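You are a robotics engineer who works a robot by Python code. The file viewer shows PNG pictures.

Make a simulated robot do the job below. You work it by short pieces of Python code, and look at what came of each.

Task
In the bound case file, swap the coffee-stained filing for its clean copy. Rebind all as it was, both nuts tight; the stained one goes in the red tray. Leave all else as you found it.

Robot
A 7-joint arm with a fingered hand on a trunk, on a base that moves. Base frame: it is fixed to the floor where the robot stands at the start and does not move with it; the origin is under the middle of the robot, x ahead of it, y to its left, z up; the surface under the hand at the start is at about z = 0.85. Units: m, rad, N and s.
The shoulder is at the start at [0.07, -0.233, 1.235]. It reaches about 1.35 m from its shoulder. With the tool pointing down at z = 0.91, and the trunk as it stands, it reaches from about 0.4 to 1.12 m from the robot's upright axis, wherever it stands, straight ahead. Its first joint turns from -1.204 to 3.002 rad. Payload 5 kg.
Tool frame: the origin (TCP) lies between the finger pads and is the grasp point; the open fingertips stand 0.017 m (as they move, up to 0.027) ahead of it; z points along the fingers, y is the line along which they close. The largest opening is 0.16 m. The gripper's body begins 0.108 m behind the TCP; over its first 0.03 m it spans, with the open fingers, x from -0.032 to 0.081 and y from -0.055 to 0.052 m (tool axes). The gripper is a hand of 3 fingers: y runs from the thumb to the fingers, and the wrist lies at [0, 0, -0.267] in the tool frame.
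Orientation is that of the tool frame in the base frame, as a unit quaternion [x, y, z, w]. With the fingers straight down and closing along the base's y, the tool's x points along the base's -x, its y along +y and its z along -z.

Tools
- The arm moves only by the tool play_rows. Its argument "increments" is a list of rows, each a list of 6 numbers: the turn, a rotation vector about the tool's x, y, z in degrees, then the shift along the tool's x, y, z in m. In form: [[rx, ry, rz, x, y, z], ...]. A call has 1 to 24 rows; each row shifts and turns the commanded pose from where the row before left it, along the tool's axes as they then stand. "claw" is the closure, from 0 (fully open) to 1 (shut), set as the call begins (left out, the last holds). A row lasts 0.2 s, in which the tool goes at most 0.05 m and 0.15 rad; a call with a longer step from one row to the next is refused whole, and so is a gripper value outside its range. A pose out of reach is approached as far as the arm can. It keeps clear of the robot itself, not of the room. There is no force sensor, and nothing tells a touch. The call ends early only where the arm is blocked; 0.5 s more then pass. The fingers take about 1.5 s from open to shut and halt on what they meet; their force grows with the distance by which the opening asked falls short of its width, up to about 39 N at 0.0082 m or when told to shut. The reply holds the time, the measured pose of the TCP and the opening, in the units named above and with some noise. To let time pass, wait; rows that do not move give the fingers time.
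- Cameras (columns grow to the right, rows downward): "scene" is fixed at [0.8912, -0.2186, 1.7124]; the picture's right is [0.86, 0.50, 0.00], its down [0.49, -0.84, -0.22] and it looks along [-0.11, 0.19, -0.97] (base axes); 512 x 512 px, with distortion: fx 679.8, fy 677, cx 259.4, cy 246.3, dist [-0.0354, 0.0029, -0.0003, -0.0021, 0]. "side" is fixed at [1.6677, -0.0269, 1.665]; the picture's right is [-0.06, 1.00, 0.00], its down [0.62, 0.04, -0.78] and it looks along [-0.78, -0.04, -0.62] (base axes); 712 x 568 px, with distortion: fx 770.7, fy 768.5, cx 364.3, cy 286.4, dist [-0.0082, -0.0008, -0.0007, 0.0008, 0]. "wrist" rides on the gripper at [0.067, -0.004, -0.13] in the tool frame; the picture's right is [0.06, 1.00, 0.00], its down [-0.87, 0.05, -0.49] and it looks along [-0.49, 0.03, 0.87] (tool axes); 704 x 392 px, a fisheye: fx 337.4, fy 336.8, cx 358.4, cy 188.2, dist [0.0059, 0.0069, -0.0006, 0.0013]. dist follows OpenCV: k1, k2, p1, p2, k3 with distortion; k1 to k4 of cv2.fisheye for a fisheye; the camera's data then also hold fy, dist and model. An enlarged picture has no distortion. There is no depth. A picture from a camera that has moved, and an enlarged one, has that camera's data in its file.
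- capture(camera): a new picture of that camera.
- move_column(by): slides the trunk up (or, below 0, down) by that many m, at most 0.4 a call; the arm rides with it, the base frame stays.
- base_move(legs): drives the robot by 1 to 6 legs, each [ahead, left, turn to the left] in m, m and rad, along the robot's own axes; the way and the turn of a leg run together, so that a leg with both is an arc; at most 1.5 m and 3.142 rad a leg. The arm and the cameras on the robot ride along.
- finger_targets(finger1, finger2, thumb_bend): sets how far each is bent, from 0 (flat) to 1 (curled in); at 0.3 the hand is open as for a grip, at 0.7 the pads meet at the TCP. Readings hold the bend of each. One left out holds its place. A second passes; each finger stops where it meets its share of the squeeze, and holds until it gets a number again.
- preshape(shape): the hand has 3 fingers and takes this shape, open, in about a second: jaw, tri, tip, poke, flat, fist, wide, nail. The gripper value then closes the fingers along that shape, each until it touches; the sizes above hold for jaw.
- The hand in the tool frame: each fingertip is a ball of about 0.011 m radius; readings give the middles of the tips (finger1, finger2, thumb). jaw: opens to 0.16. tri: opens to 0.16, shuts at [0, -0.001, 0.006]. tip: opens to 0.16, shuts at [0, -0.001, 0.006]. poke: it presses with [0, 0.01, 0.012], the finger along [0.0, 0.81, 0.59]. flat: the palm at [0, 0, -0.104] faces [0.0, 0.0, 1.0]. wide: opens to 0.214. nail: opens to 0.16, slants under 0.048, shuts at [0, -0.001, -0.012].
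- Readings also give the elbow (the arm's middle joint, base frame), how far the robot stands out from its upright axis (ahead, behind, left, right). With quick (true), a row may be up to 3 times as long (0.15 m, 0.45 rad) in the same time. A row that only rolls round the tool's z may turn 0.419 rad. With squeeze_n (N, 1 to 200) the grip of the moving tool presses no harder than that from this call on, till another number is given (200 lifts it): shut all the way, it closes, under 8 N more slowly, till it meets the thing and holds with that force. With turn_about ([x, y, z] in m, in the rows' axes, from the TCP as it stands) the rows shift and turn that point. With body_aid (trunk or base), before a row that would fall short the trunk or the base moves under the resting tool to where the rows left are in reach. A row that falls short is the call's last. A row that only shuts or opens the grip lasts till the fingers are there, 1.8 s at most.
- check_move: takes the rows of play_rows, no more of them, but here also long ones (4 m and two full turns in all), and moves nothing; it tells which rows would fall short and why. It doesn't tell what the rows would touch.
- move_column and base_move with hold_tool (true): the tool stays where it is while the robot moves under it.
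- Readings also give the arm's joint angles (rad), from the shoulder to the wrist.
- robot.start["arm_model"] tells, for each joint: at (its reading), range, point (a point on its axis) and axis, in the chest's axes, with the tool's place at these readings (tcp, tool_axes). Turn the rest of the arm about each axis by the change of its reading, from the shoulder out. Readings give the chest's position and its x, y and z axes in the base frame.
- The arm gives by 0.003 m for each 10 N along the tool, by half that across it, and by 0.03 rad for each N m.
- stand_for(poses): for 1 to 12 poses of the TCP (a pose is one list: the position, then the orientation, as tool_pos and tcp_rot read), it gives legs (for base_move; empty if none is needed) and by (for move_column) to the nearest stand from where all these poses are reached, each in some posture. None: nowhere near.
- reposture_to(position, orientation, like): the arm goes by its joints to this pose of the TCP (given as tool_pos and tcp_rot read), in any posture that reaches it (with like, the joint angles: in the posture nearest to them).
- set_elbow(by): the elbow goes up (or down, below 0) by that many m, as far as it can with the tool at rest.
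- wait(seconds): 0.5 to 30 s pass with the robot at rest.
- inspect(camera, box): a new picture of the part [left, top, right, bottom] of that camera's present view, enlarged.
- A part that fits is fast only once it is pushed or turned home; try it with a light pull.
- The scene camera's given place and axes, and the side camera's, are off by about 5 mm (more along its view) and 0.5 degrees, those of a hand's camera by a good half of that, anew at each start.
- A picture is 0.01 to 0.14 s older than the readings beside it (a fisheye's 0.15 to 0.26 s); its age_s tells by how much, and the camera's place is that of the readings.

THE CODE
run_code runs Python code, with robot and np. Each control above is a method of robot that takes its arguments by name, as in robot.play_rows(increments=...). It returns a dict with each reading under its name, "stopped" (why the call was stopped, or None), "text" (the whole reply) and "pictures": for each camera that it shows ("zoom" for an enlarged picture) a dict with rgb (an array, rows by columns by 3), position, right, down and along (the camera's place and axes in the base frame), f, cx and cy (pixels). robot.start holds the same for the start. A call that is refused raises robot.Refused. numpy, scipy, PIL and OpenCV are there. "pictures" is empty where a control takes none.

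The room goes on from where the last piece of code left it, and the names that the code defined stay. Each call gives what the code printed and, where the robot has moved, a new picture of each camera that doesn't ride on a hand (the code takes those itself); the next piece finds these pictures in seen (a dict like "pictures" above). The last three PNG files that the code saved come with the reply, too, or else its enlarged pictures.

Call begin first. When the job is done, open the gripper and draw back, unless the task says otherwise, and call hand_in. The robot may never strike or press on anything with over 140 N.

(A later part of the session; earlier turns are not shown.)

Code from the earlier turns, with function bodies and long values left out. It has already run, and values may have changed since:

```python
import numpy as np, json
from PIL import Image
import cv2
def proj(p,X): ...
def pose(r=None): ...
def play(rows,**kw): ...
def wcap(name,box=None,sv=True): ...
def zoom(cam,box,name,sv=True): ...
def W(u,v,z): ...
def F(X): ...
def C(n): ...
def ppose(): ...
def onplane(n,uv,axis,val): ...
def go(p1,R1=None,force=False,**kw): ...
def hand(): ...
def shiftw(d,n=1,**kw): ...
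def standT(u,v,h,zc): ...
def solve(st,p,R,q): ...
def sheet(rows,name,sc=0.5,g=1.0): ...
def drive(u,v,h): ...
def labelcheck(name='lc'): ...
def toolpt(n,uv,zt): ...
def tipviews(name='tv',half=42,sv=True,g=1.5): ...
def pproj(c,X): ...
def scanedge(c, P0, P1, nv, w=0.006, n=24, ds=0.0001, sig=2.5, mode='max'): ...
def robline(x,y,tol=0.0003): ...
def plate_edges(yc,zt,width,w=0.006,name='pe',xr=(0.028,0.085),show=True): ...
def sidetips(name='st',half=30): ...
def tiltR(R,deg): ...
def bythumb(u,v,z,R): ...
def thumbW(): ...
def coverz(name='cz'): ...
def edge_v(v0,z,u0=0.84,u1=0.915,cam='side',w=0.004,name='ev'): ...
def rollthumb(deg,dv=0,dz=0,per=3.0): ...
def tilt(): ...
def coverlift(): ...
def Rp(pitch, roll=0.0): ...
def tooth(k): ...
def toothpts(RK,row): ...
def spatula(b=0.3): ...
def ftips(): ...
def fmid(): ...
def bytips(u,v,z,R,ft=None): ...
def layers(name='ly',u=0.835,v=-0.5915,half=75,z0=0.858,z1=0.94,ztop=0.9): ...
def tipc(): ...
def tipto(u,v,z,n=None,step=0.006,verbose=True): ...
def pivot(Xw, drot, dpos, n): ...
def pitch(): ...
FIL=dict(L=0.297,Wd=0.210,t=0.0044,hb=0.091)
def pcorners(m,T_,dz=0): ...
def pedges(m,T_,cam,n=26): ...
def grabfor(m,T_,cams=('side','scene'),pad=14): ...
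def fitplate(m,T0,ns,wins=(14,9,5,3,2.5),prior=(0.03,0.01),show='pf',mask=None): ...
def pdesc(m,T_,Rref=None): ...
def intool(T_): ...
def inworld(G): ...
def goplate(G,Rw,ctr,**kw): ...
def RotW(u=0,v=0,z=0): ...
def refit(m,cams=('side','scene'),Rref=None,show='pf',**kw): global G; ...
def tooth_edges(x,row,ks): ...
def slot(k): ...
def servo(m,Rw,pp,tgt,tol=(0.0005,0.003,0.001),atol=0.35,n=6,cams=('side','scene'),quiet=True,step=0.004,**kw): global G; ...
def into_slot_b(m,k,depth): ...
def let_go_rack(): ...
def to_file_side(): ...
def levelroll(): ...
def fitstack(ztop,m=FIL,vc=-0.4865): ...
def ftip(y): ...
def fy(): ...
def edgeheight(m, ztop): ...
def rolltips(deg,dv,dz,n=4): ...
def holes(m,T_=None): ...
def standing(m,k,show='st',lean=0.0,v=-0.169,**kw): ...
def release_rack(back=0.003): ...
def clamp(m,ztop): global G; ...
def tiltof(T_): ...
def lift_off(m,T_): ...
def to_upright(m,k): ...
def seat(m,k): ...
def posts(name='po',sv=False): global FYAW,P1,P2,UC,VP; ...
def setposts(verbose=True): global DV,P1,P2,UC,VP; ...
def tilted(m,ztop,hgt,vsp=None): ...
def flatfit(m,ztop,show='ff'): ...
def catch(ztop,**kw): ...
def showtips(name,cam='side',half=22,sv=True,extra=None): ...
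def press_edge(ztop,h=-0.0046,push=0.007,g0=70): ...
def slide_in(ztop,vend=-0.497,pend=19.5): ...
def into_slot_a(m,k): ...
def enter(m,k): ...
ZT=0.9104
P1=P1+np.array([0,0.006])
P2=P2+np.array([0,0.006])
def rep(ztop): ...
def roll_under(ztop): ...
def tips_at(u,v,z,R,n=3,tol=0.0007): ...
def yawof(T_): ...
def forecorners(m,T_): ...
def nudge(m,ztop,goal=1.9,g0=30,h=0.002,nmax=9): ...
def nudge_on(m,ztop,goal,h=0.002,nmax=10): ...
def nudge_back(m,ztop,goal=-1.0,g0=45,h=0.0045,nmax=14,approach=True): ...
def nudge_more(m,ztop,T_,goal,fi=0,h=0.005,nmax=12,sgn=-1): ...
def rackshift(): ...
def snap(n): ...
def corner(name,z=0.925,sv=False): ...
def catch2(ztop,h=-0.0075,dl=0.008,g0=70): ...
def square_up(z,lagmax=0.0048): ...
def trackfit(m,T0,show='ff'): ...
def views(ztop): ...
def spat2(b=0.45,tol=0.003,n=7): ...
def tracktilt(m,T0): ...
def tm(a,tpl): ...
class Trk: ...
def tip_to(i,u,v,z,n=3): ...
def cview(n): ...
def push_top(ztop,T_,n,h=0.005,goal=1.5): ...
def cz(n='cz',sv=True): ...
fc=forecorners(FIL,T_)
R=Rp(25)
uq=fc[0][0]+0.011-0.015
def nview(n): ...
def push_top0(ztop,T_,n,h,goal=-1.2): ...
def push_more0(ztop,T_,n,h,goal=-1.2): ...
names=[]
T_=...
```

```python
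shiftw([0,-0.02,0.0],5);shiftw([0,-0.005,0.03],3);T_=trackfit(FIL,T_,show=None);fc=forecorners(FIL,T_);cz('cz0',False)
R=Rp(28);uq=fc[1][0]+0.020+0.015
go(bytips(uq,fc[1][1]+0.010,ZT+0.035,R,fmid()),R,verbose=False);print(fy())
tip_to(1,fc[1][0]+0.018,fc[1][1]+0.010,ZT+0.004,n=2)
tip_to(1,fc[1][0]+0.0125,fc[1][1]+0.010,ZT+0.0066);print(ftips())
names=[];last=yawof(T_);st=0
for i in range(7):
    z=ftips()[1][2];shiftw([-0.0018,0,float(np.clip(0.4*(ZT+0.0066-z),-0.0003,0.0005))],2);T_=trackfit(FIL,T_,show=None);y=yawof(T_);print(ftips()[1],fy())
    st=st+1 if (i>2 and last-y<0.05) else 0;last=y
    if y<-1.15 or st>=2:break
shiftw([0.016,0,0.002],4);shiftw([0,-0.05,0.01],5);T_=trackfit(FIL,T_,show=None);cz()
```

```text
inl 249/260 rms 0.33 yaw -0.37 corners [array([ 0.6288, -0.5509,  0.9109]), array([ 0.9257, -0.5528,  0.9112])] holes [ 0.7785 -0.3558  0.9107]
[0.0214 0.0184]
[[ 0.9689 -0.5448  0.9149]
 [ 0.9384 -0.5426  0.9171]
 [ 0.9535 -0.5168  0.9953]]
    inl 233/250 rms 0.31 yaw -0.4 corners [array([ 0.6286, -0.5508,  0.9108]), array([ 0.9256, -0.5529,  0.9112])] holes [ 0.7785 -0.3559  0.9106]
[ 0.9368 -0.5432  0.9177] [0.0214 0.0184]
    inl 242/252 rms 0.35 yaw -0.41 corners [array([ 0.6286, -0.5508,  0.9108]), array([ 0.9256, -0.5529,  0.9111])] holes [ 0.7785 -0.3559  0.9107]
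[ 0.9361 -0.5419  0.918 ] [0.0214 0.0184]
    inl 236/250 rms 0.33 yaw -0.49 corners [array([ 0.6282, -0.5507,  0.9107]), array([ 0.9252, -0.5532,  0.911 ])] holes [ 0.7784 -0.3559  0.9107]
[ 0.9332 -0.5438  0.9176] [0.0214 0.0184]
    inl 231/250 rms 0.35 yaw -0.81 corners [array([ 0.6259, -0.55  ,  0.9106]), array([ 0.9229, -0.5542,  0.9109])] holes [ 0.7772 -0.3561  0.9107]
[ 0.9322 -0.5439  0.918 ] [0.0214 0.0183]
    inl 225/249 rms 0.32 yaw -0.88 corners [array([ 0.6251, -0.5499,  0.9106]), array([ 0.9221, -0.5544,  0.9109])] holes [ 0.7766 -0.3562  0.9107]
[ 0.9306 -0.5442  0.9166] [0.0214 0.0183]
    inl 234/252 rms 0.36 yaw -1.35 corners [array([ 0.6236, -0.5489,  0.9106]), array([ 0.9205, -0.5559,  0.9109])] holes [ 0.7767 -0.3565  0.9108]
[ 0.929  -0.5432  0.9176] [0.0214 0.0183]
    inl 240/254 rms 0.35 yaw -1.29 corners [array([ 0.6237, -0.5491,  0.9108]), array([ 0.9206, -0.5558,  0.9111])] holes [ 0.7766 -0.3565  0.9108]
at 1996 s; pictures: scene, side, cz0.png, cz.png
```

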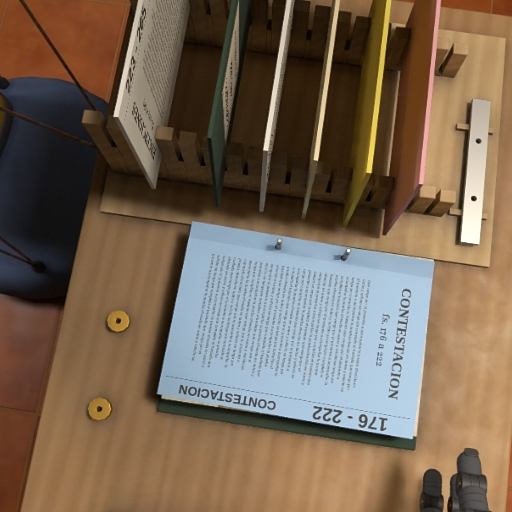

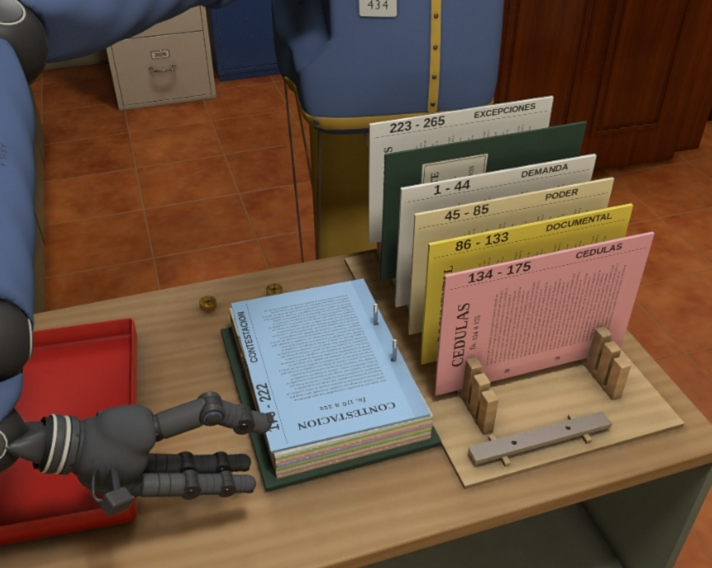

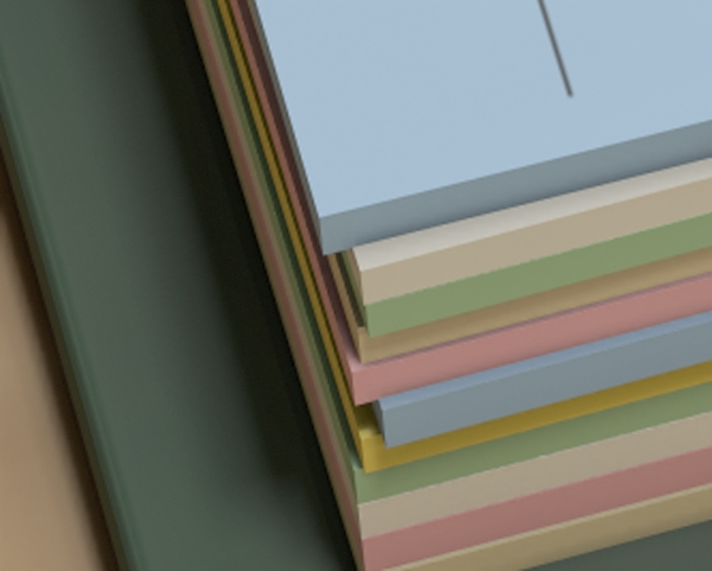

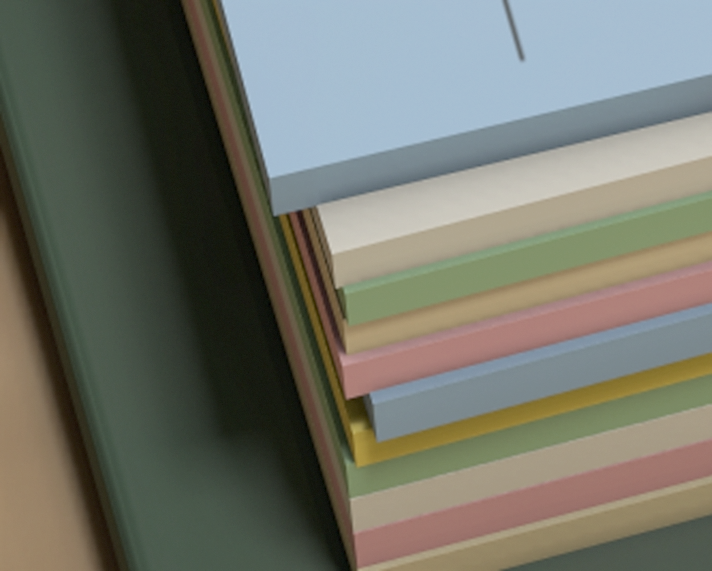

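```python
spat2(0.45,tol=0.002)
fc=forecorners(FIL,T_);R=Rp(33);uq=fc[1][0]-0.010-0.015;vw=fc[1][1]+0.0042
go(bytips(uq,vw-0.035,ZT+0.0,R,fmid()),R,verbose=False)
tips_at(uq,vw-0.018,ZT-0.019,R,n=2);tip_to(0,fc[1][0]-0.010,vw-0.012,ZT-0.0165,n=2);tip_to(0,fc[1][0]-0.010,vw-0.0093,ZT-0.0155);print(ftips())
def tracktilt(m,T0):
    T_,info=fitplate(m,T0,grabfor(m,T0),show='ff',wins=(14,9,6,4,3,2.5));return T_
names=[];Tt=T_
for i in range(5):
    v=ftips()[0][1];shiftw([0,float(np.clip(0.5*(vw-0.0090-v),-0.0003,0.0006)),0.002],2);Tt=tracktilt(FIL,Tt);print(i,ftips()[0],fy(),'yaw',round(yawof(Tt),2),forecorners(FIL,Tt));cview('s%d'%i);names.append('s%d'%i)
sheet([[names[0],names[2],names[4]]],'ss',0.7,g=1.6)
```

```text
fingers [0.016  0.0195]
  fingers [0.0186 0.0118]
  fingers [0.013  0.0123]
[[ 0.9104 -0.5609  0.895 ]
 [ 0.8805 -0.561   0.896 ]
 [ 0.8955 -0.5314  0.9649]]
0 [ 0.9101 -0.5604  0.8977] [0.013  0.0123] yaw -0.77 [array([ 0.6254, -0.5501,  0.9106]), array([ 0.9224, -0.5541,  0.911 ])]
1 [ 0.9085 -0.5595  0.9001] [0.013  0.0129] yaw -0.61 [array([ 0.626 , -0.5504,  0.9108]), array([ 0.923 , -0.5535,  0.9111])]
2 [ 0.9094 -0.5596  0.9012] [0.013  0.0118] yaw 0.16 [array([ 0.6286, -0.5519,  0.9106]), array([ 0.9256, -0.5511,  0.9109])]
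3 [ 0.9096 -0.5606  0.9022] [0.013  0.0127] yaw 0.21 [array([ 0.6288, -0.5521,  0.9108]), array([ 0.9258, -0.551 ,  0.9112])]
4 [ 0.9096 -0.5593  0.9061] [0.013  0.0127] yaw 0.23 [array([ 0.6289, -0.5521,  0.9109]), array([ 0.9259, -0.5509,  0.9112])]
at 2023 s; pictures: scene, side, ff.png, ss.png
```

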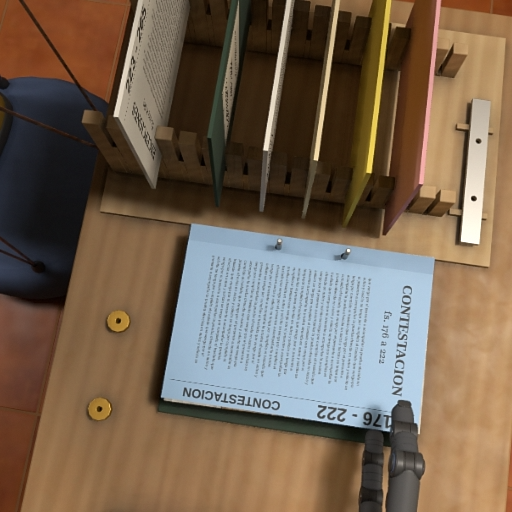

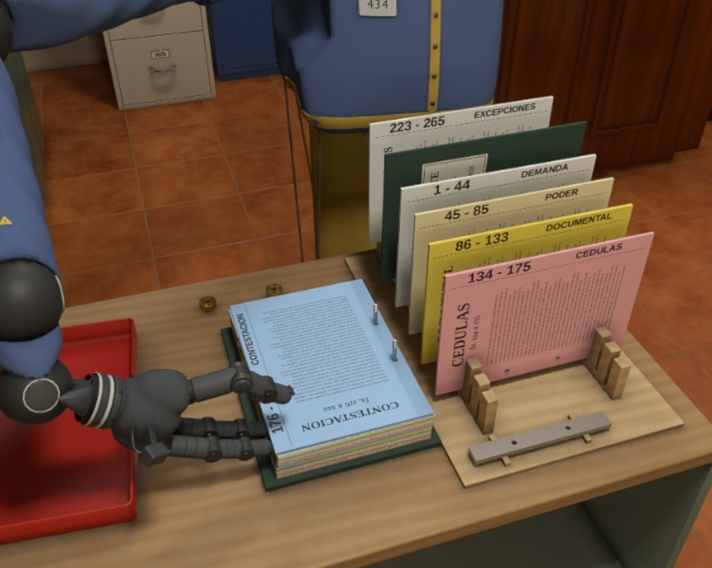

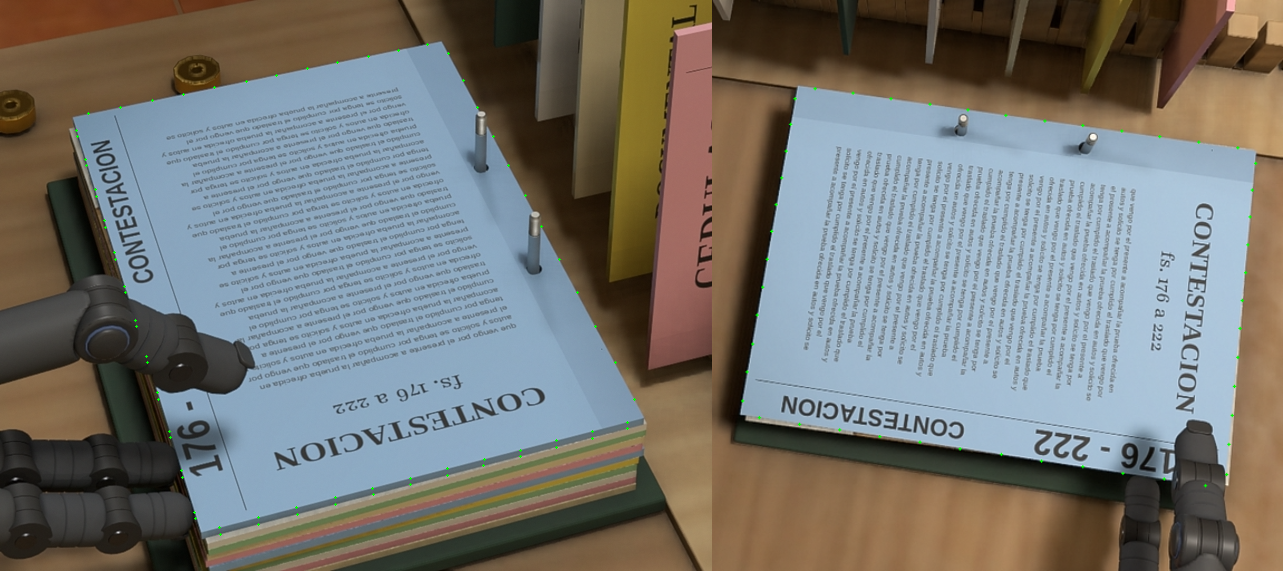

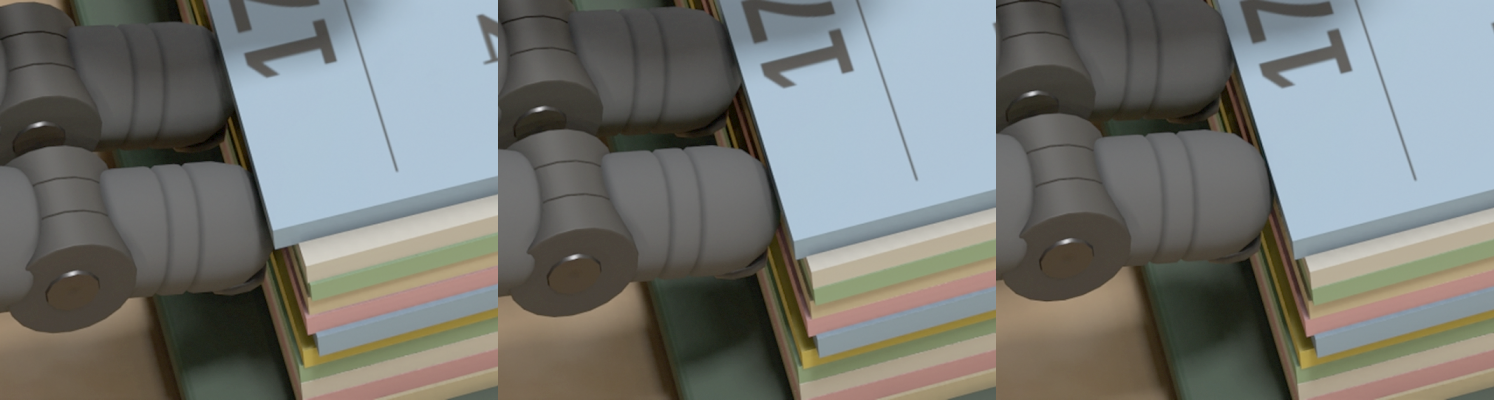

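```python
shiftw([0,-0.025,0.0],4);shiftw([0,0,0.03],3);spat2(0.45,tol=0.002);setposts()
R=Rp(36);ve=VP-0.1947
go(bytips(UC,ve-0.03,ZT+0.01,R,fmid()),R,verbose=False)
tips_at(UC,ve-0.018,ZT-0.011,R,n=2);tips_at(UC,ve-0.0125,ZT-0.0085,R,n=2);print(ftips(),'h',tipc()[2]-ZT)
K=Trk(ZT);pc=F(pose()[0]);cmd=np.zeros(3)
for i in range(8):
    d=np.array([0,0.0018,0.0004 if i>1 else 0]);cmd+=d;shiftw(d,2);f,sh=K('push%d'%i);o=posts();lag=cmd-(F(pose()[0])-pc);print('    lag',np.round(lag*1e3,1))
    if lag[1]>0.0058 or o[0][1]-P1[1]>0.0005:break
for i in range(4):
    d=np.array([0,0.0004,0.002]);cmd+=d;shiftw(d,1);f,sh=K('lift%d'%i);print('    lag',np.round((cmd-(F(pose()[0])-pc))*1e3,1))
K.show([0,-5,-1]);o=posts();cz()
```

```text
fingers [0.0118 0.0122]
posts [[0.738, -0.3572, 0.95], [0.8177, -0.357, 0.95]] dist 0.07966176656896987
[[ 0.7927 -0.5659  0.9027]
 [ 0.7637 -0.5643  0.901 ]
 [ 0.7778 -0.5313  0.9689]] h -0.008570906947036216
push0 true finger dv,dz [1.8 0.2] sheet [ 0. -0.] q 0.99 1.00 | reported [ 0.6  3.  -0.2] defl 0.0 pitch 36.04
posts [[0.738, -0.3572, 0.95], [0.8177, -0.357, 0.95]] dist 0.07966176656896987
    lag [-0.6 -1.2  0.2]
push1 true finger dv,dz [3.1 0.5] sheet [ 0. -0.] q 0.99 1.00 | reported [-0.2  2.8  1.2] defl 0.0 pitch 36.1
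posts [[0.738, -0.3572, 0.95], [0.8177, -0.357, 0.95]] dist 0.07966176656896987
    lag [ 0.2  0.8 -1.2]
push2 true finger dv,dz [3.6 1.5] sheet [-0.2  0.1] q 0.99 1.00 | reported [-0.3  2.6  2. ] defl 0.4 pitch 36.26
posts [[0.738, -0.3572, 0.95], [0.8177, -0.357, 0.95]] dist 0.07966176656896987
    lag [-0.3  2.3 -1.8]
push3 true finger dv,dz [3.4 1.8] sheet [-0.4  0.3] q 0.99 1.00 | reported [-0.3  1.7  1.8] defl 1.4 pitch 36.33
posts [[0.738, -0.3572, 0.95], [0.8177, -0.357, 0.95]] dist 0.07966176656896987
    lag [-0.4  4.  -1.7]
push4 true finger dv,dz [3.3 1.4] sheet [-0.1  0. ] q 0.99 1.00 | reported [0.6 2.2 0.7] defl 2.0 pitch 36.5
posts [[0.738, -0.3571, 0.95], [0.8177, -0.357, 0.95]] dist 0.07967482599324788
    lag [-1.3  5.1 -0.8]
push5 true finger dv,dz [3.3 2.8] sheet [ 0.1 -0.2] q 0.99 1.00 | reported [-0.6  2.5  1.4] defl 1.7 pitch 36.63
posts [[0.738, -0.3571, 0.95], [0.8177, -0.357, 0.95]] dist 0.07967482599324788
    lag [ 0.3  6.4 -0.8]
lift0 true finger dv,dz [8.7 3. ] sheet [ 4.3 -2.1] q 0.99 0.99 | reported [-0.7  8.6  4. ] defl 0.8 pitch 36.37
    lag [-0.1  1.4 -0.5]
lift1 true finger dv,dz [8.7 4.2] sheet [ 4.3 -1.9] q 0.98 1.00 | reported [-0.2  8.4  2.9] defl 1.9 pitch 36.39
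    lag [-0.5  1.5  1.6]
lift2 true finger dv,dz [8.7 4.8] sheet [ 4.3 -1.7] q 0.98 0.99 | reported [ 0.2 10.6  4.4] defl 2.5 pitch 36.43
    lag [-0.5  0.2  1. ]
lift3 true finger dv,dz [8.6 7. ] sheet [4.2 0.3] q 0.98 1.00 | reported [ 0.3 10.3  8.2] defl 3.1 pitch 36.31
    lag [-0.7  0.4 -1.3]
posts [[0.7386, -0.3535, 0.95], [0.8183, -0.353, 0.95]] dist 0.07970596124959074
at 2049 s; pictures: scene, side, ss.png, cz.png
```

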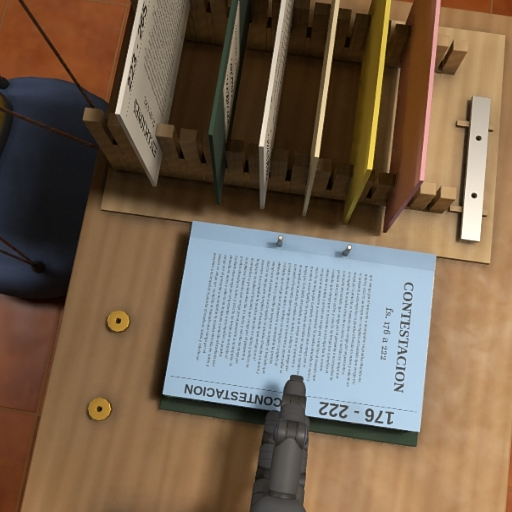

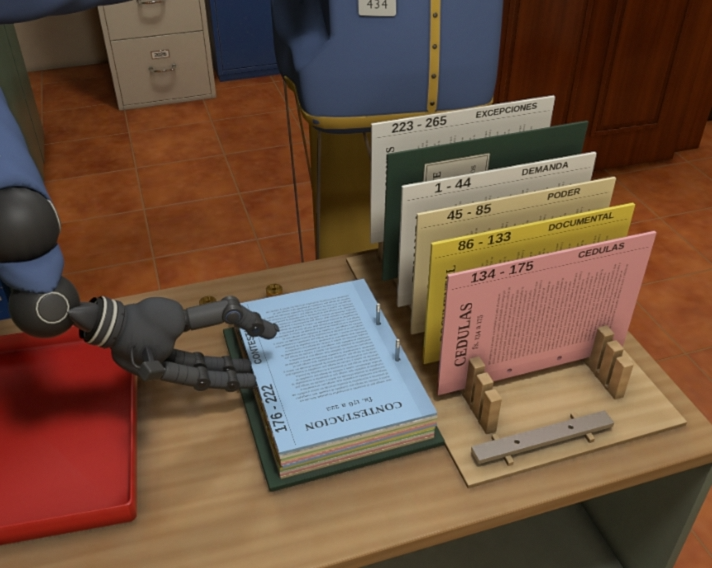

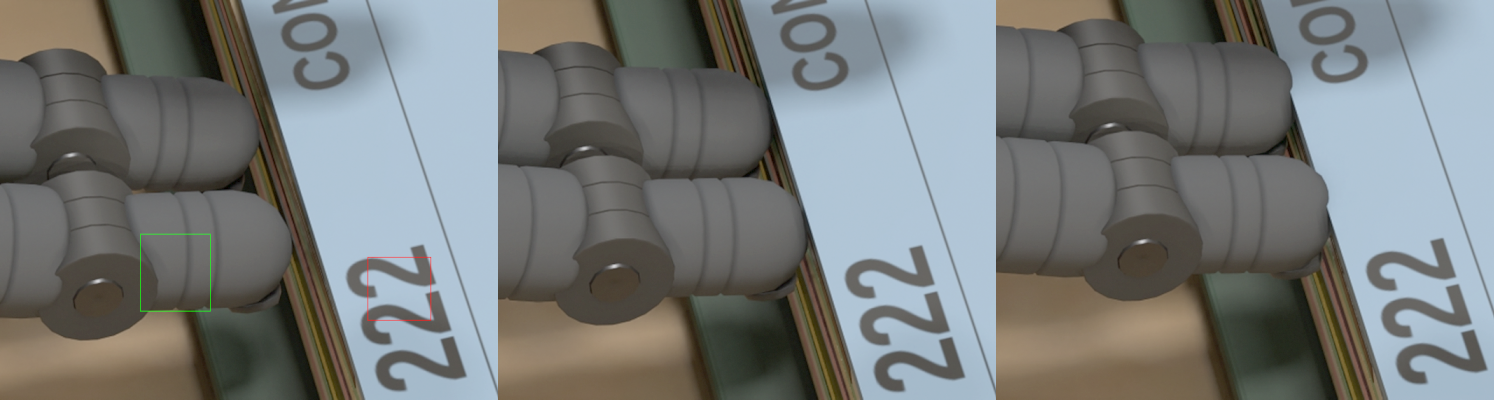

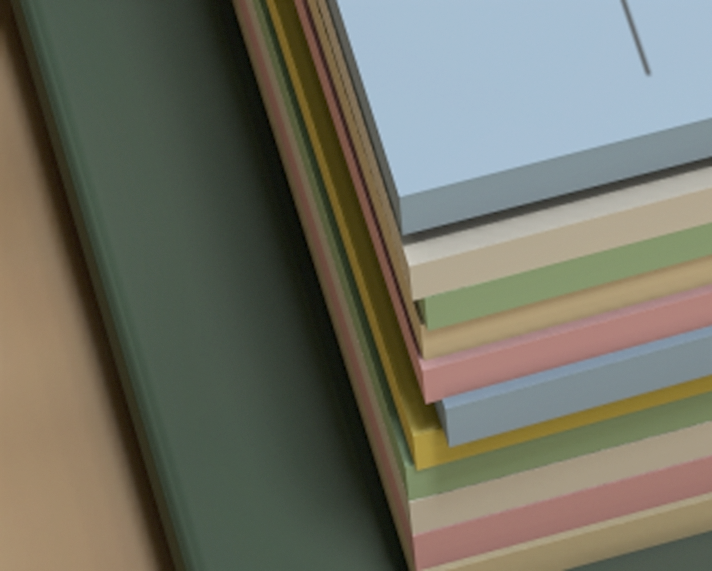

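```python
setposts()
pivot(tipc(),(17,0,0),(0,0.0023,0.014),5);h=rep(ZT)
if h>0.010:
    pivot(tipc(),(12,0,0),(0,0.0042,0.018),5);h=rep(ZT)
cz();wcap('w');o=posts()
```

```text
posts [[0.7386, -0.3535, 0.95], [0.8183, -0.353, 0.95]] dist 0.07970596124959074
  pitch 19.74 fy [0.0154 0.0161] tip [ 0.7778 -0.557   0.9208] edge raised 11.8, its underside above tip centre -3.0
  pitch 7.76 fy [0.0099 0.0106] tip [ 0.7773 -0.5564  0.9461] edge raised 23.8, its underside above tip centre -16.3
posts [[0.7387, -0.3534, 0.95], [0.8183, -0.353, 0.95]] dist 0.07962054186389103
at 2053 s; pictures: scene, side, cz.png, w.png
```

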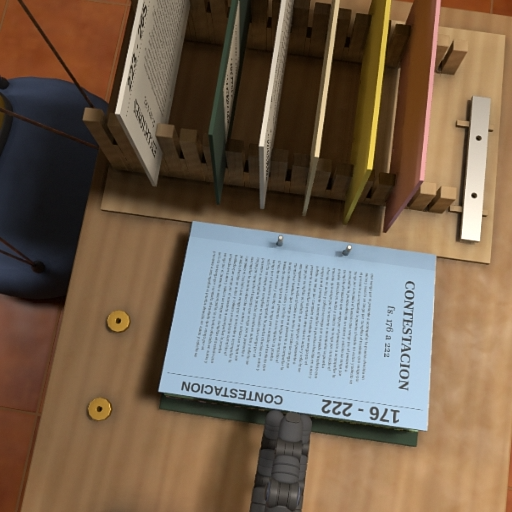

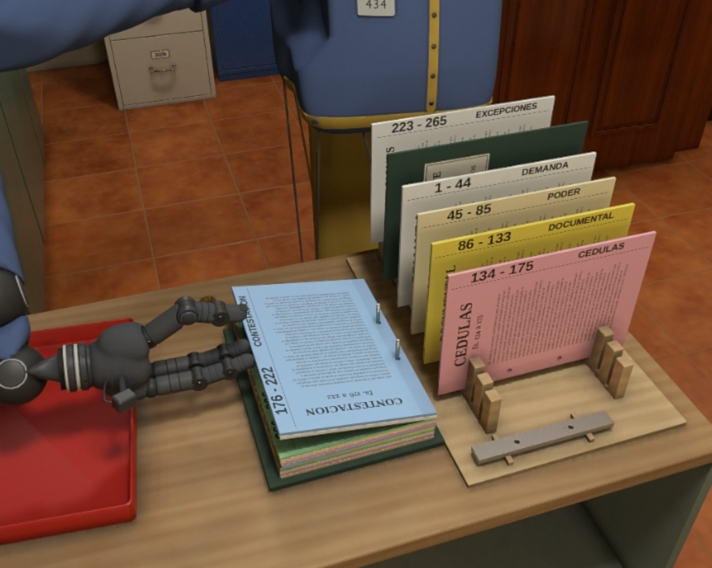

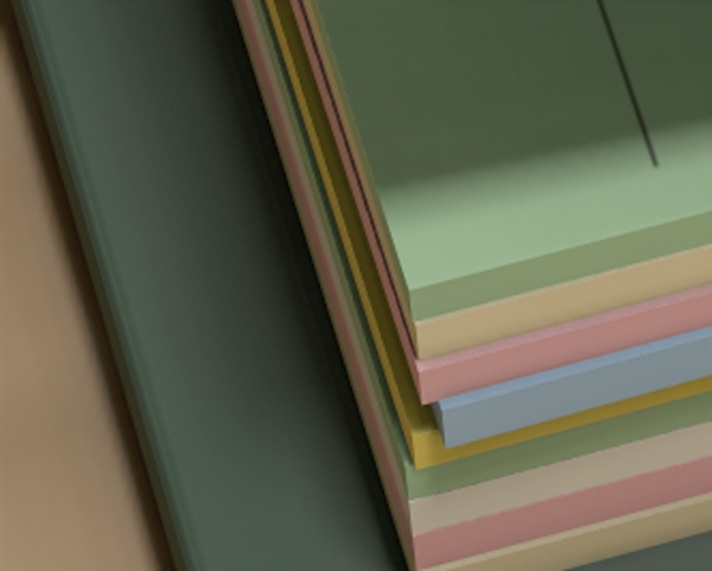

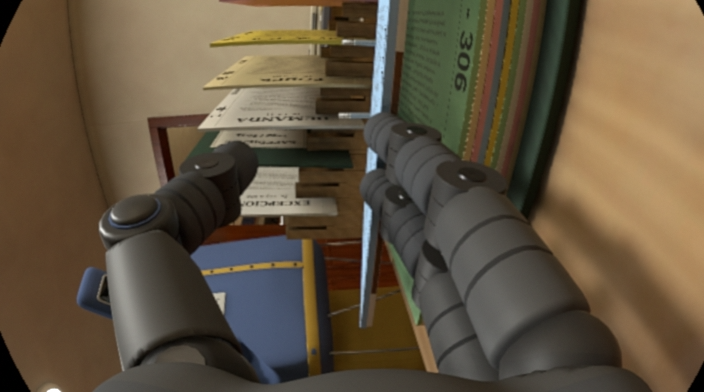

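```python
import inspect as _i, time
ppose();hand()
showtips('a1','side',half=45)
showtips('a2','wrist')
r=robot.capture(camera='wrist');Image.fromarray(r['pictures']['wrist']['rgb']).save('a3.png')
```

```text
fingers gap 0.0594 bend [0.65, 0.66, 0.46] tips [[0.0153, 0.0099, 0.0168], [-0.0148, 0.0106, 0.0165], [0.0001, -0.0621, 0.0054]]
at 2053 s; pictures: a1.png, a2.png, a3.png
```

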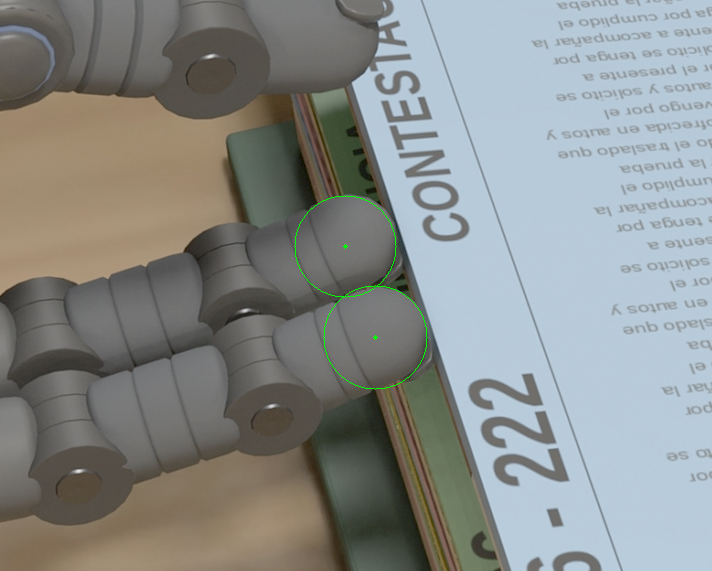

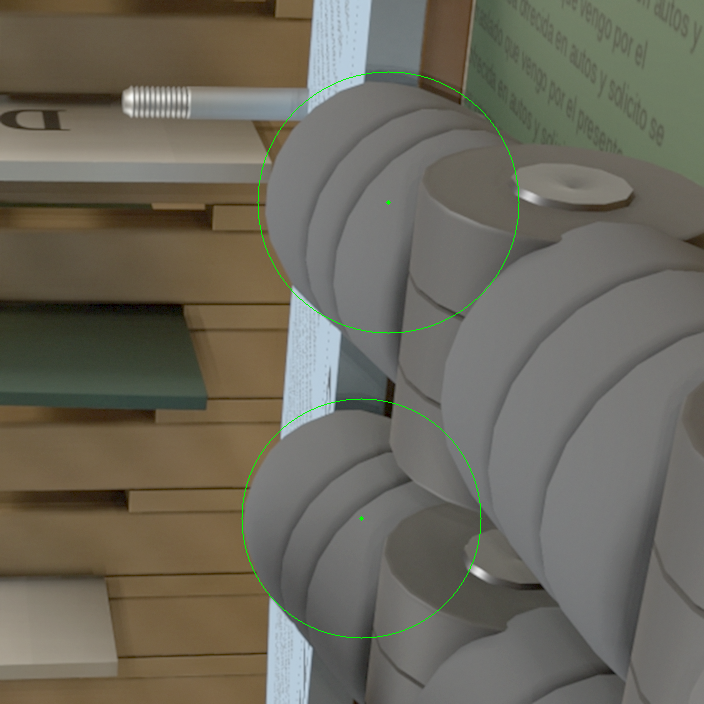

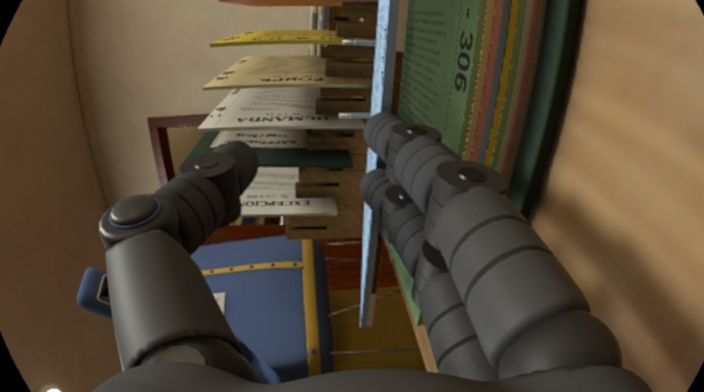

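```python
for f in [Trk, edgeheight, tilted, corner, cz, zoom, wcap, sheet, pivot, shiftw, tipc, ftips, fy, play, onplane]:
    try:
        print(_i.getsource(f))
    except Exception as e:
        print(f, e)
c=proj(C('D0'),W(0.925,-0.53,0.925))[0];zoom('side',[c[0]-50,c[1]-40,c[0]+50,c[1]+40],'b1',True)
wcap('b2',[330,230,450,350],True)
wcap('b3',[330,20,450,140],True)
```

```text
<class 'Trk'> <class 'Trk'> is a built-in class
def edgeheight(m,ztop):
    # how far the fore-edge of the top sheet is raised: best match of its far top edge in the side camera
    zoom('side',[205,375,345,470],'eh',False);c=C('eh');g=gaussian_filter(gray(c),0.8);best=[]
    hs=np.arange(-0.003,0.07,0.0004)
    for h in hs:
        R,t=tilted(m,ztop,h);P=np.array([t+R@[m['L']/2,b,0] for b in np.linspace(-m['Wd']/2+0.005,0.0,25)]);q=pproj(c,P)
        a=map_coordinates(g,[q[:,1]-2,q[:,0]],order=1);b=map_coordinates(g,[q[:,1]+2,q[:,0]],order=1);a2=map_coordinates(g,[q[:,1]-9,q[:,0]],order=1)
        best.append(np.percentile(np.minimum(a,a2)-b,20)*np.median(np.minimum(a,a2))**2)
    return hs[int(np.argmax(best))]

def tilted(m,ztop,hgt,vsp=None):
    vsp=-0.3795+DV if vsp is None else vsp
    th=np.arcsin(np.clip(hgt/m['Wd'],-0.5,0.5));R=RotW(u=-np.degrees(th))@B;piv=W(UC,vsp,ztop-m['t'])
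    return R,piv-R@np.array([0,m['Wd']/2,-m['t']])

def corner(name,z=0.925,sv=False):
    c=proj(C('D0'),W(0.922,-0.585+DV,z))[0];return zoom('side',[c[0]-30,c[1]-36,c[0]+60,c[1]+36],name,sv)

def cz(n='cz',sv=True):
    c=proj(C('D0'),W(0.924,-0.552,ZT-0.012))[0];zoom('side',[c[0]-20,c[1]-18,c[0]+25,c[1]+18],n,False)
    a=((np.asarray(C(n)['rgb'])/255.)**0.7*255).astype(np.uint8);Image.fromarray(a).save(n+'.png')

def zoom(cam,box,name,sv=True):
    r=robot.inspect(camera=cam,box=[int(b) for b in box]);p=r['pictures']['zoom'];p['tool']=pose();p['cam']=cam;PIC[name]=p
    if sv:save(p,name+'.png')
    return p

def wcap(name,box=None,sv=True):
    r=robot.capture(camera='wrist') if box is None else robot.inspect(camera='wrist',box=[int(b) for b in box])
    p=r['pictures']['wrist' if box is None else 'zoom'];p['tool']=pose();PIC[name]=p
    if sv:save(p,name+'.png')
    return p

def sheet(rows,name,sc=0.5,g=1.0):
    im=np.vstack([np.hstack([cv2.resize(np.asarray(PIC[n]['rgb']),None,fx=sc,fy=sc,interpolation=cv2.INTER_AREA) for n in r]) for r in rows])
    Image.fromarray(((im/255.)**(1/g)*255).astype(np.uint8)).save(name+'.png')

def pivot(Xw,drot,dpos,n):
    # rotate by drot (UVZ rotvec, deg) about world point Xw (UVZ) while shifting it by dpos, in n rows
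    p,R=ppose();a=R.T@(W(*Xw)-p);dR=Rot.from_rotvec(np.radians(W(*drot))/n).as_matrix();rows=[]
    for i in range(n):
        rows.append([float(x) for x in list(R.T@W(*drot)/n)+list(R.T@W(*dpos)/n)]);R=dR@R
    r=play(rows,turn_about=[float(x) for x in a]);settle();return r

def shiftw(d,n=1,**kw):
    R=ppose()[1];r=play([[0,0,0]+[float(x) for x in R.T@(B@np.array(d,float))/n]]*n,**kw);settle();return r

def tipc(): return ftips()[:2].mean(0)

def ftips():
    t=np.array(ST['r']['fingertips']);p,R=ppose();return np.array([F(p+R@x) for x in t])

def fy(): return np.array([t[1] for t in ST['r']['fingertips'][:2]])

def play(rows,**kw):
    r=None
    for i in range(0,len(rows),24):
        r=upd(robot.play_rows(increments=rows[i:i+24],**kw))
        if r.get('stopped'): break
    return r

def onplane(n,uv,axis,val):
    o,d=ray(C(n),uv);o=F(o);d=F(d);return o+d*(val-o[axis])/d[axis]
at 2053 s; pictures: b1.png, b2.png, b3.png
```

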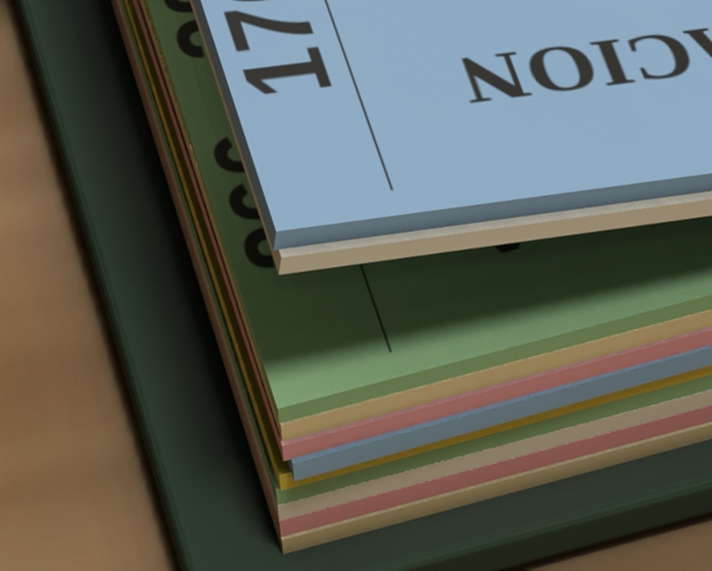

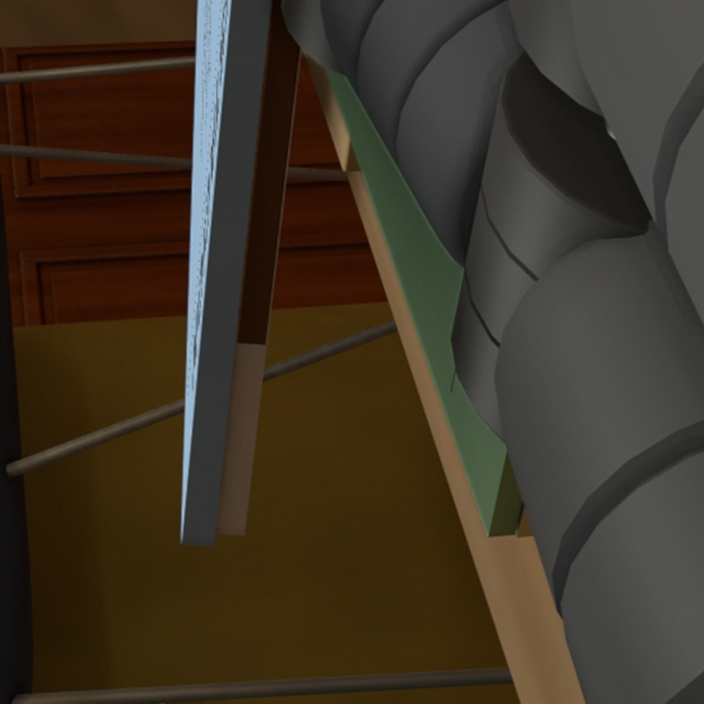

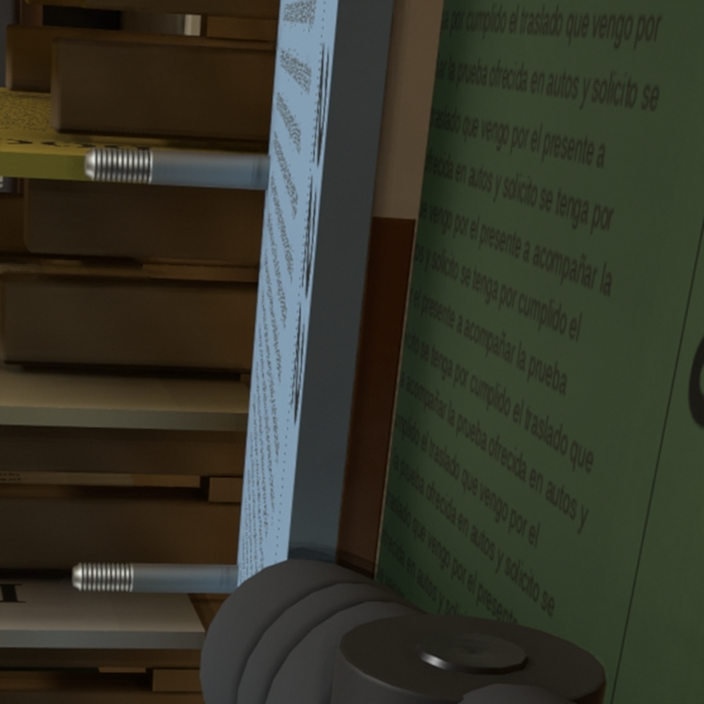

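```python
for nm,uv in [('blue top',(274,230)),('blue bot',(277,250)),('white top',(279,252)),('white bot',(280,274)),('green top',(280,406)),('bottom',(283,552))]:
    print(nm,np.round(onplane('b1',uv,0,UC+0.1485),4))
print(UC,VP,DV,P1,P2, ftips())
for n,pts in [('b3',[(325,250),(371,250),(413,250)]),('b2',[(222,200),(254,200),(281,200)])]:
    for uv in pts: print(n,np.round(onplane(n,uv,1,-0.5455),4))
print([k for k in dir(Trk) if not k.startswith('__')])
```

```text
blue top [ 0.9269 -0.5437  0.9471]
blue bot [ 0.9269 -0.5435  0.9419]
white top [ 0.9269 -0.5432  0.9413]
white bot [ 0.9269 -0.5434  0.9357]
green top [ 0.9269 -0.5458  0.9014]
bottom [ 0.9269 -0.548   0.8614]
0.7784451614222866 -0.3532692499770681 0.04233075002293191 [ 0.7386 -0.3535] [ 0.8183 -0.353 ] [[ 0.7924 -0.5562  0.9464]
 [ 0.7623 -0.5565  0.9458]
 [ 0.7775 -0.5577  1.0193]]
b3 [ 0.8277 -0.5455  0.9462]
b3 [ 0.8279 -0.5455  0.9419]
b3 [ 0.828  -0.5455  0.938 ]
b2 [ 0.6967 -0.5455  0.9455]
b2 [ 0.6964 -0.5455  0.9413]
b2 [ 0.6961 -0.5455  0.9379]
['show']
at 2053 s; pictures: none, as the robot has not moved
```

```python
showtips('a1','scene',half=30)
t=ftips()
c=proj(C('D0'),W(*t[0]))[0];zoom('side',[c[0]-18,c[1]-20,c[0]+27,c[1]+16],'a2',False)
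a=((np.asarray(C('a2')['rgb'])/255.)**0.7*255).astype(np.uint8);Image.fromarray(a).save('a2.png')
wcap('a3',[350,180,420,250],False)
a=((np.asarray(C('a3')['rgb'])/255.)**0.5*255).astype(np.uint8);Image.fromarray(a).save('a3.png')
```

```text
at 2053 s; pictures: a1.png, a2.png, a3.png
```

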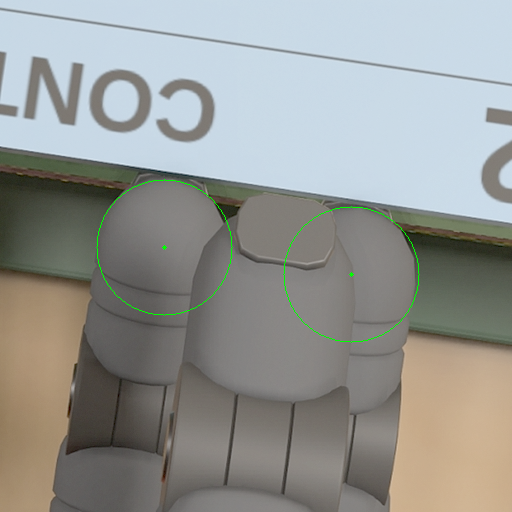

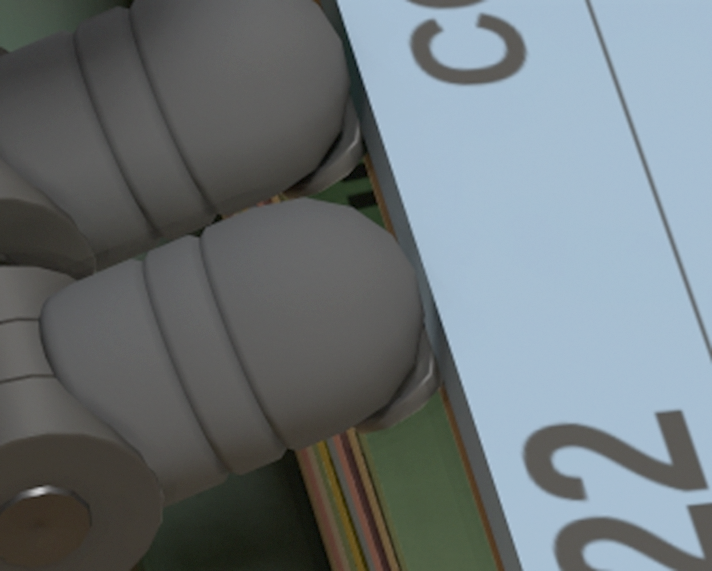

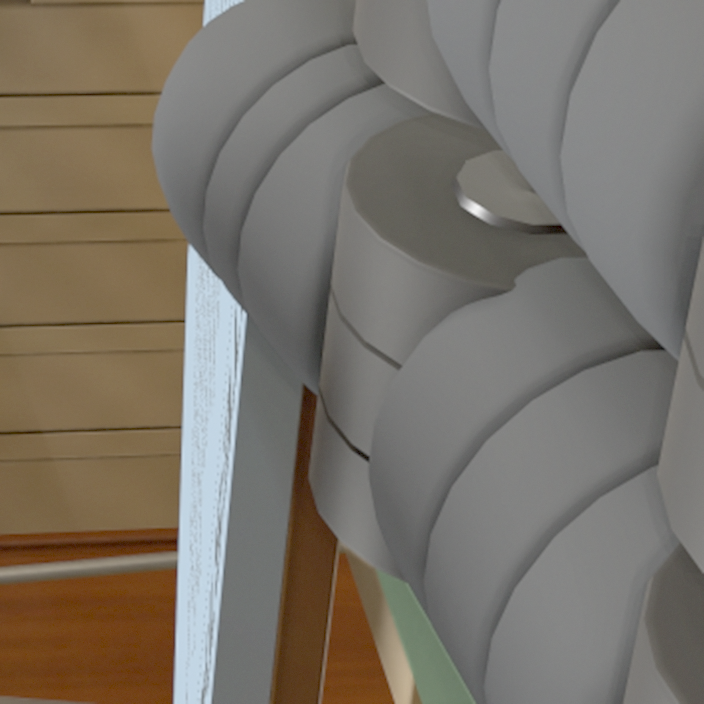

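```python
t=ftips()
print('tips',t[:2])
print('ball centres proj a2',pproj(C('a2'),np.array([W(*t[0]),W(*t[1])])), C('a2')['f']/((W(*t[0])-C('a2')['position'])@C('a2')['along'])*0.011)
for du in [0.004,0.0055,0.007]:
    print(du,np.round((onplane('a2',(440,378),0,t[0][0]+du)-t[0])*1e3,1),np.round((onplane('a2',(361,150),0,t[1][0]+du)-t[1])*1e3,1))
for uv in [(137,175),(205,184),(325,200),(390,210),(100,162),(250,183),(450,212)]:
    print(uv,np.round(onplane('a1',uv,2,0.940),4))
```

```text
tips [[ 0.7924 -0.5562  0.9464]
 [ 0.7623 -0.5565  0.9458]]
ball centres proj a2 [[294.4467 321.6329]
 [221.6635  96.4077]] 128.86597197197622
0.004 [ 4.  11.2 -6.4] [ 4.  10.9 -6.1]
0.0055 [ 5.5 11.  -5. ] [ 5.5 10.8 -4.7]
0.007 [ 7.  10.8 -3.5] [ 7.  10.6 -3.3]
(137, 175) [ 0.7563 -0.5461  0.94  ]
(205, 184) [ 0.7674 -0.5458  0.94  ]
(325, 200) [ 0.787  -0.5454  0.94  ]
(390, 210) [ 0.7976 -0.5454  0.94  ]
(100, 162) [ 0.7501 -0.545   0.94  ]
(250, 183) [ 0.7746 -0.5446  0.94  ]
(450, 212) [ 0.8072 -0.5443  0.94  ]
at 2053 s; pictures: none, as the robot has not moved
```

```python
BX=None
def st2(name='q',sv=False,col='blue'):
    c=proj(C('D0'),W(0.925,VP-0.177,0.932))[0];zoom('side',[c[0]-50,c[1]-40,c[0]+50,c[1]+40],name,sv)
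    a=np.asarray(C(name)['rgb']).astype(int);r,g,b=a[...,0],a[...,1],a[...,2]
    green=((g>r*1.15)&(g>b*1.25)&(g>55)).sum()
    m=(b>r*1.15)&(b>150) if col=='blue' else (r>150)&(g>140)&(b>125)&(r<b*1.3)
    m=cv2.morphologyEx(m.astype(np.uint8),cv2.MORPH_OPEN,np.ones((5,5),np.uint8))
    ys,xs=np.nonzero(m);k=np.argmax(ys-0.55*xs);P=onplane(name,(xs[k],ys[k]),0,UC+0.1485)
    print('  corner v,z',np.round(P[1:],4),'green',green,'tips',tipc(),'fy',fy(),'pitch',pitch());return P,green
P0_,g0_=st2('q0')
for i in range(8):
    shiftw([0,0,0.0015],2);P_,g_=st2('q1')
    if g_<0.6*g0_ or P_[2]<0.93:break
sheet([['q0','q1']],'qq',0.7)
```

```text
corner v,z [-0.5433  0.9469] green 43961 tips [ 0.7773 -0.5564  0.9461] fy [0.0099 0.0106] pitch 7.76
  corner v,z [-0.543   0.9486] green 45779 tips [ 0.7774 -0.5565  0.9464] fy [0.0103 0.0106] pitch 7.73
  corner v,z [-0.5425  0.951 ] green 50465 tips [ 0.7787 -0.5557  0.9509] fy [0.0093 0.0085] pitch 7.69
  corner v,z [-0.5424  0.9522] green 52342 tips [ 0.7789 -0.5556  0.9517] fy [0.0093 0.0085] pitch 7.73
  corner v,z [-0.542   0.9541] green 56296 tips [ 0.7778 -0.555   0.953 ] fy [0.0093 0.0085] pitch 7.65
  corner v,z [-0.5417  0.9548] green 58618 tips [ 0.7783 -0.5552  0.9537] fy [0.0093 0.0085] pitch 7.62
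  corner v,z [-0.5415  0.9564] green 63836 tips [ 0.7784 -0.5537  0.9554] fy [0.0093 0.0085] pitch 7.52
  corner v,z [-0.5414  0.9574] green 66292 tips [ 0.778  -0.5544  0.9572] fy [0.0093 0.0085] pitch 7.58
  corner v,z [-0.541   0.9585] green 70870 tips [ 0.779  -0.5542  0.9586] fy [0.0093 0.0085] pitch 7.47
at 2062 s; pictures: scene, side, qq.png
```

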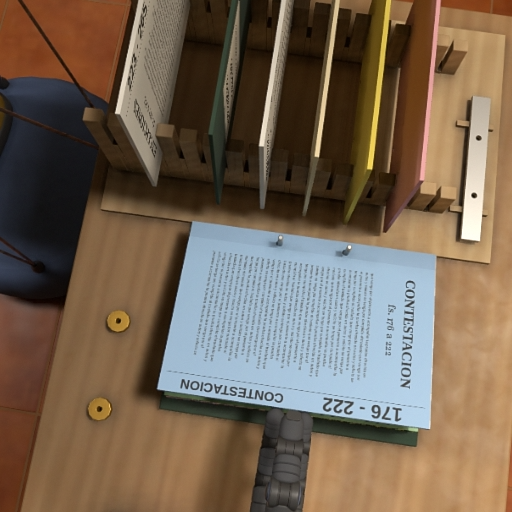

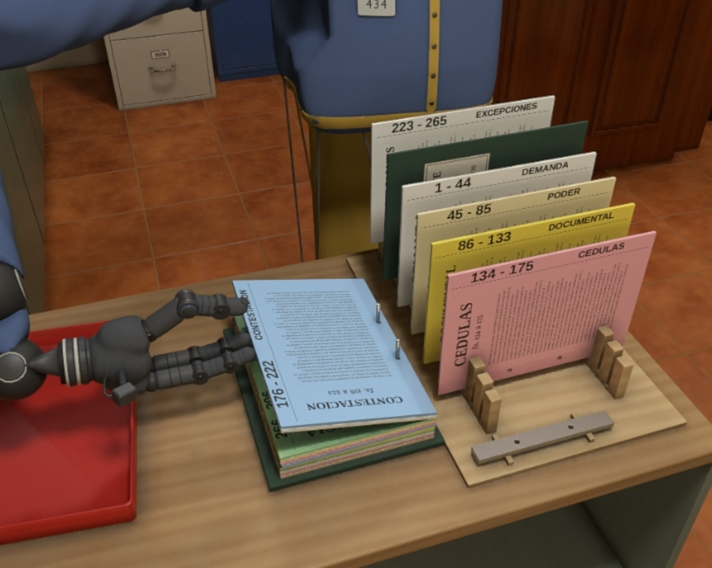

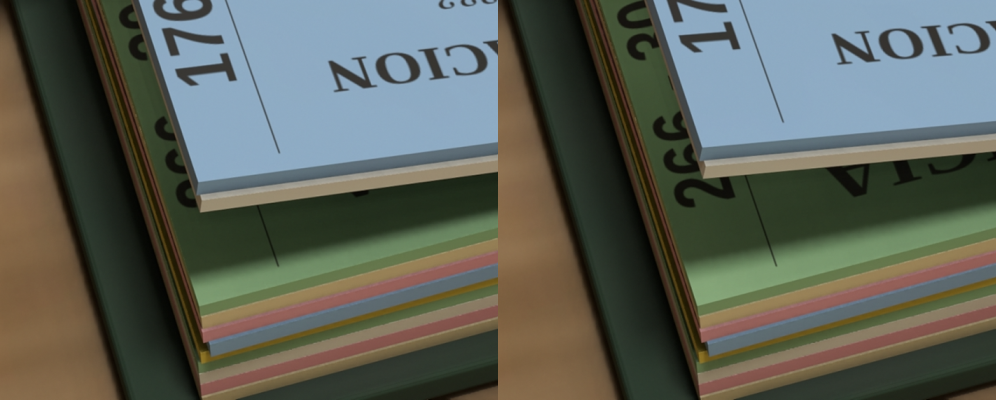

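```python
for i in range(8):
    shiftw([0,-0.0004,0.0004],1);P_,g_=st2('q1')
    if g_<0.6*g0_ or P_[2]<0.93:break
sheet([['q0','q1']],'qq',0.7)
showtips('a1','scene',half=30)
```

```text
corner v,z [-0.5409  0.9593] green 72736 tips [ 0.7784 -0.5539  0.9581] fy [0.0093 0.0085] pitch 7.63
  corner v,z [-0.5409  0.9593] green 72652 tips [ 0.7784 -0.5539  0.9581] fy [0.0093 0.0085] pitch 7.63
  corner v,z [-0.5409  0.9595] green 73182 tips [ 0.7779 -0.5543  0.9583] fy [0.0093 0.0085] pitch 7.44
  corner v,z [-0.5409  0.9595] green 73214 tips [ 0.778  -0.5547  0.9575] fy [0.0093 0.0102] pitch 7.44
  corner v,z [-0.5409  0.9593] green 72390 tips [ 0.7779 -0.554   0.9577] fy [0.0097 0.0102] pitch 7.41
  corner v,z [-0.5409  0.9595] green 72809 tips [ 0.7768 -0.5521  0.9603] fy [0.0097 0.0097] pitch 7.39
  corner v,z [-0.5409  0.9595] green 72571 tips [ 0.7768 -0.5521  0.9603] fy [0.0097 0.0097] pitch 7.39
  corner v,z [-0.5407  0.9597] green 73695 tips [ 0.7767 -0.552   0.9608] fy [0.0097 0.0097] pitch 7.39
at 2069 s; pictures: scene, side, qq.png, a1.png
```

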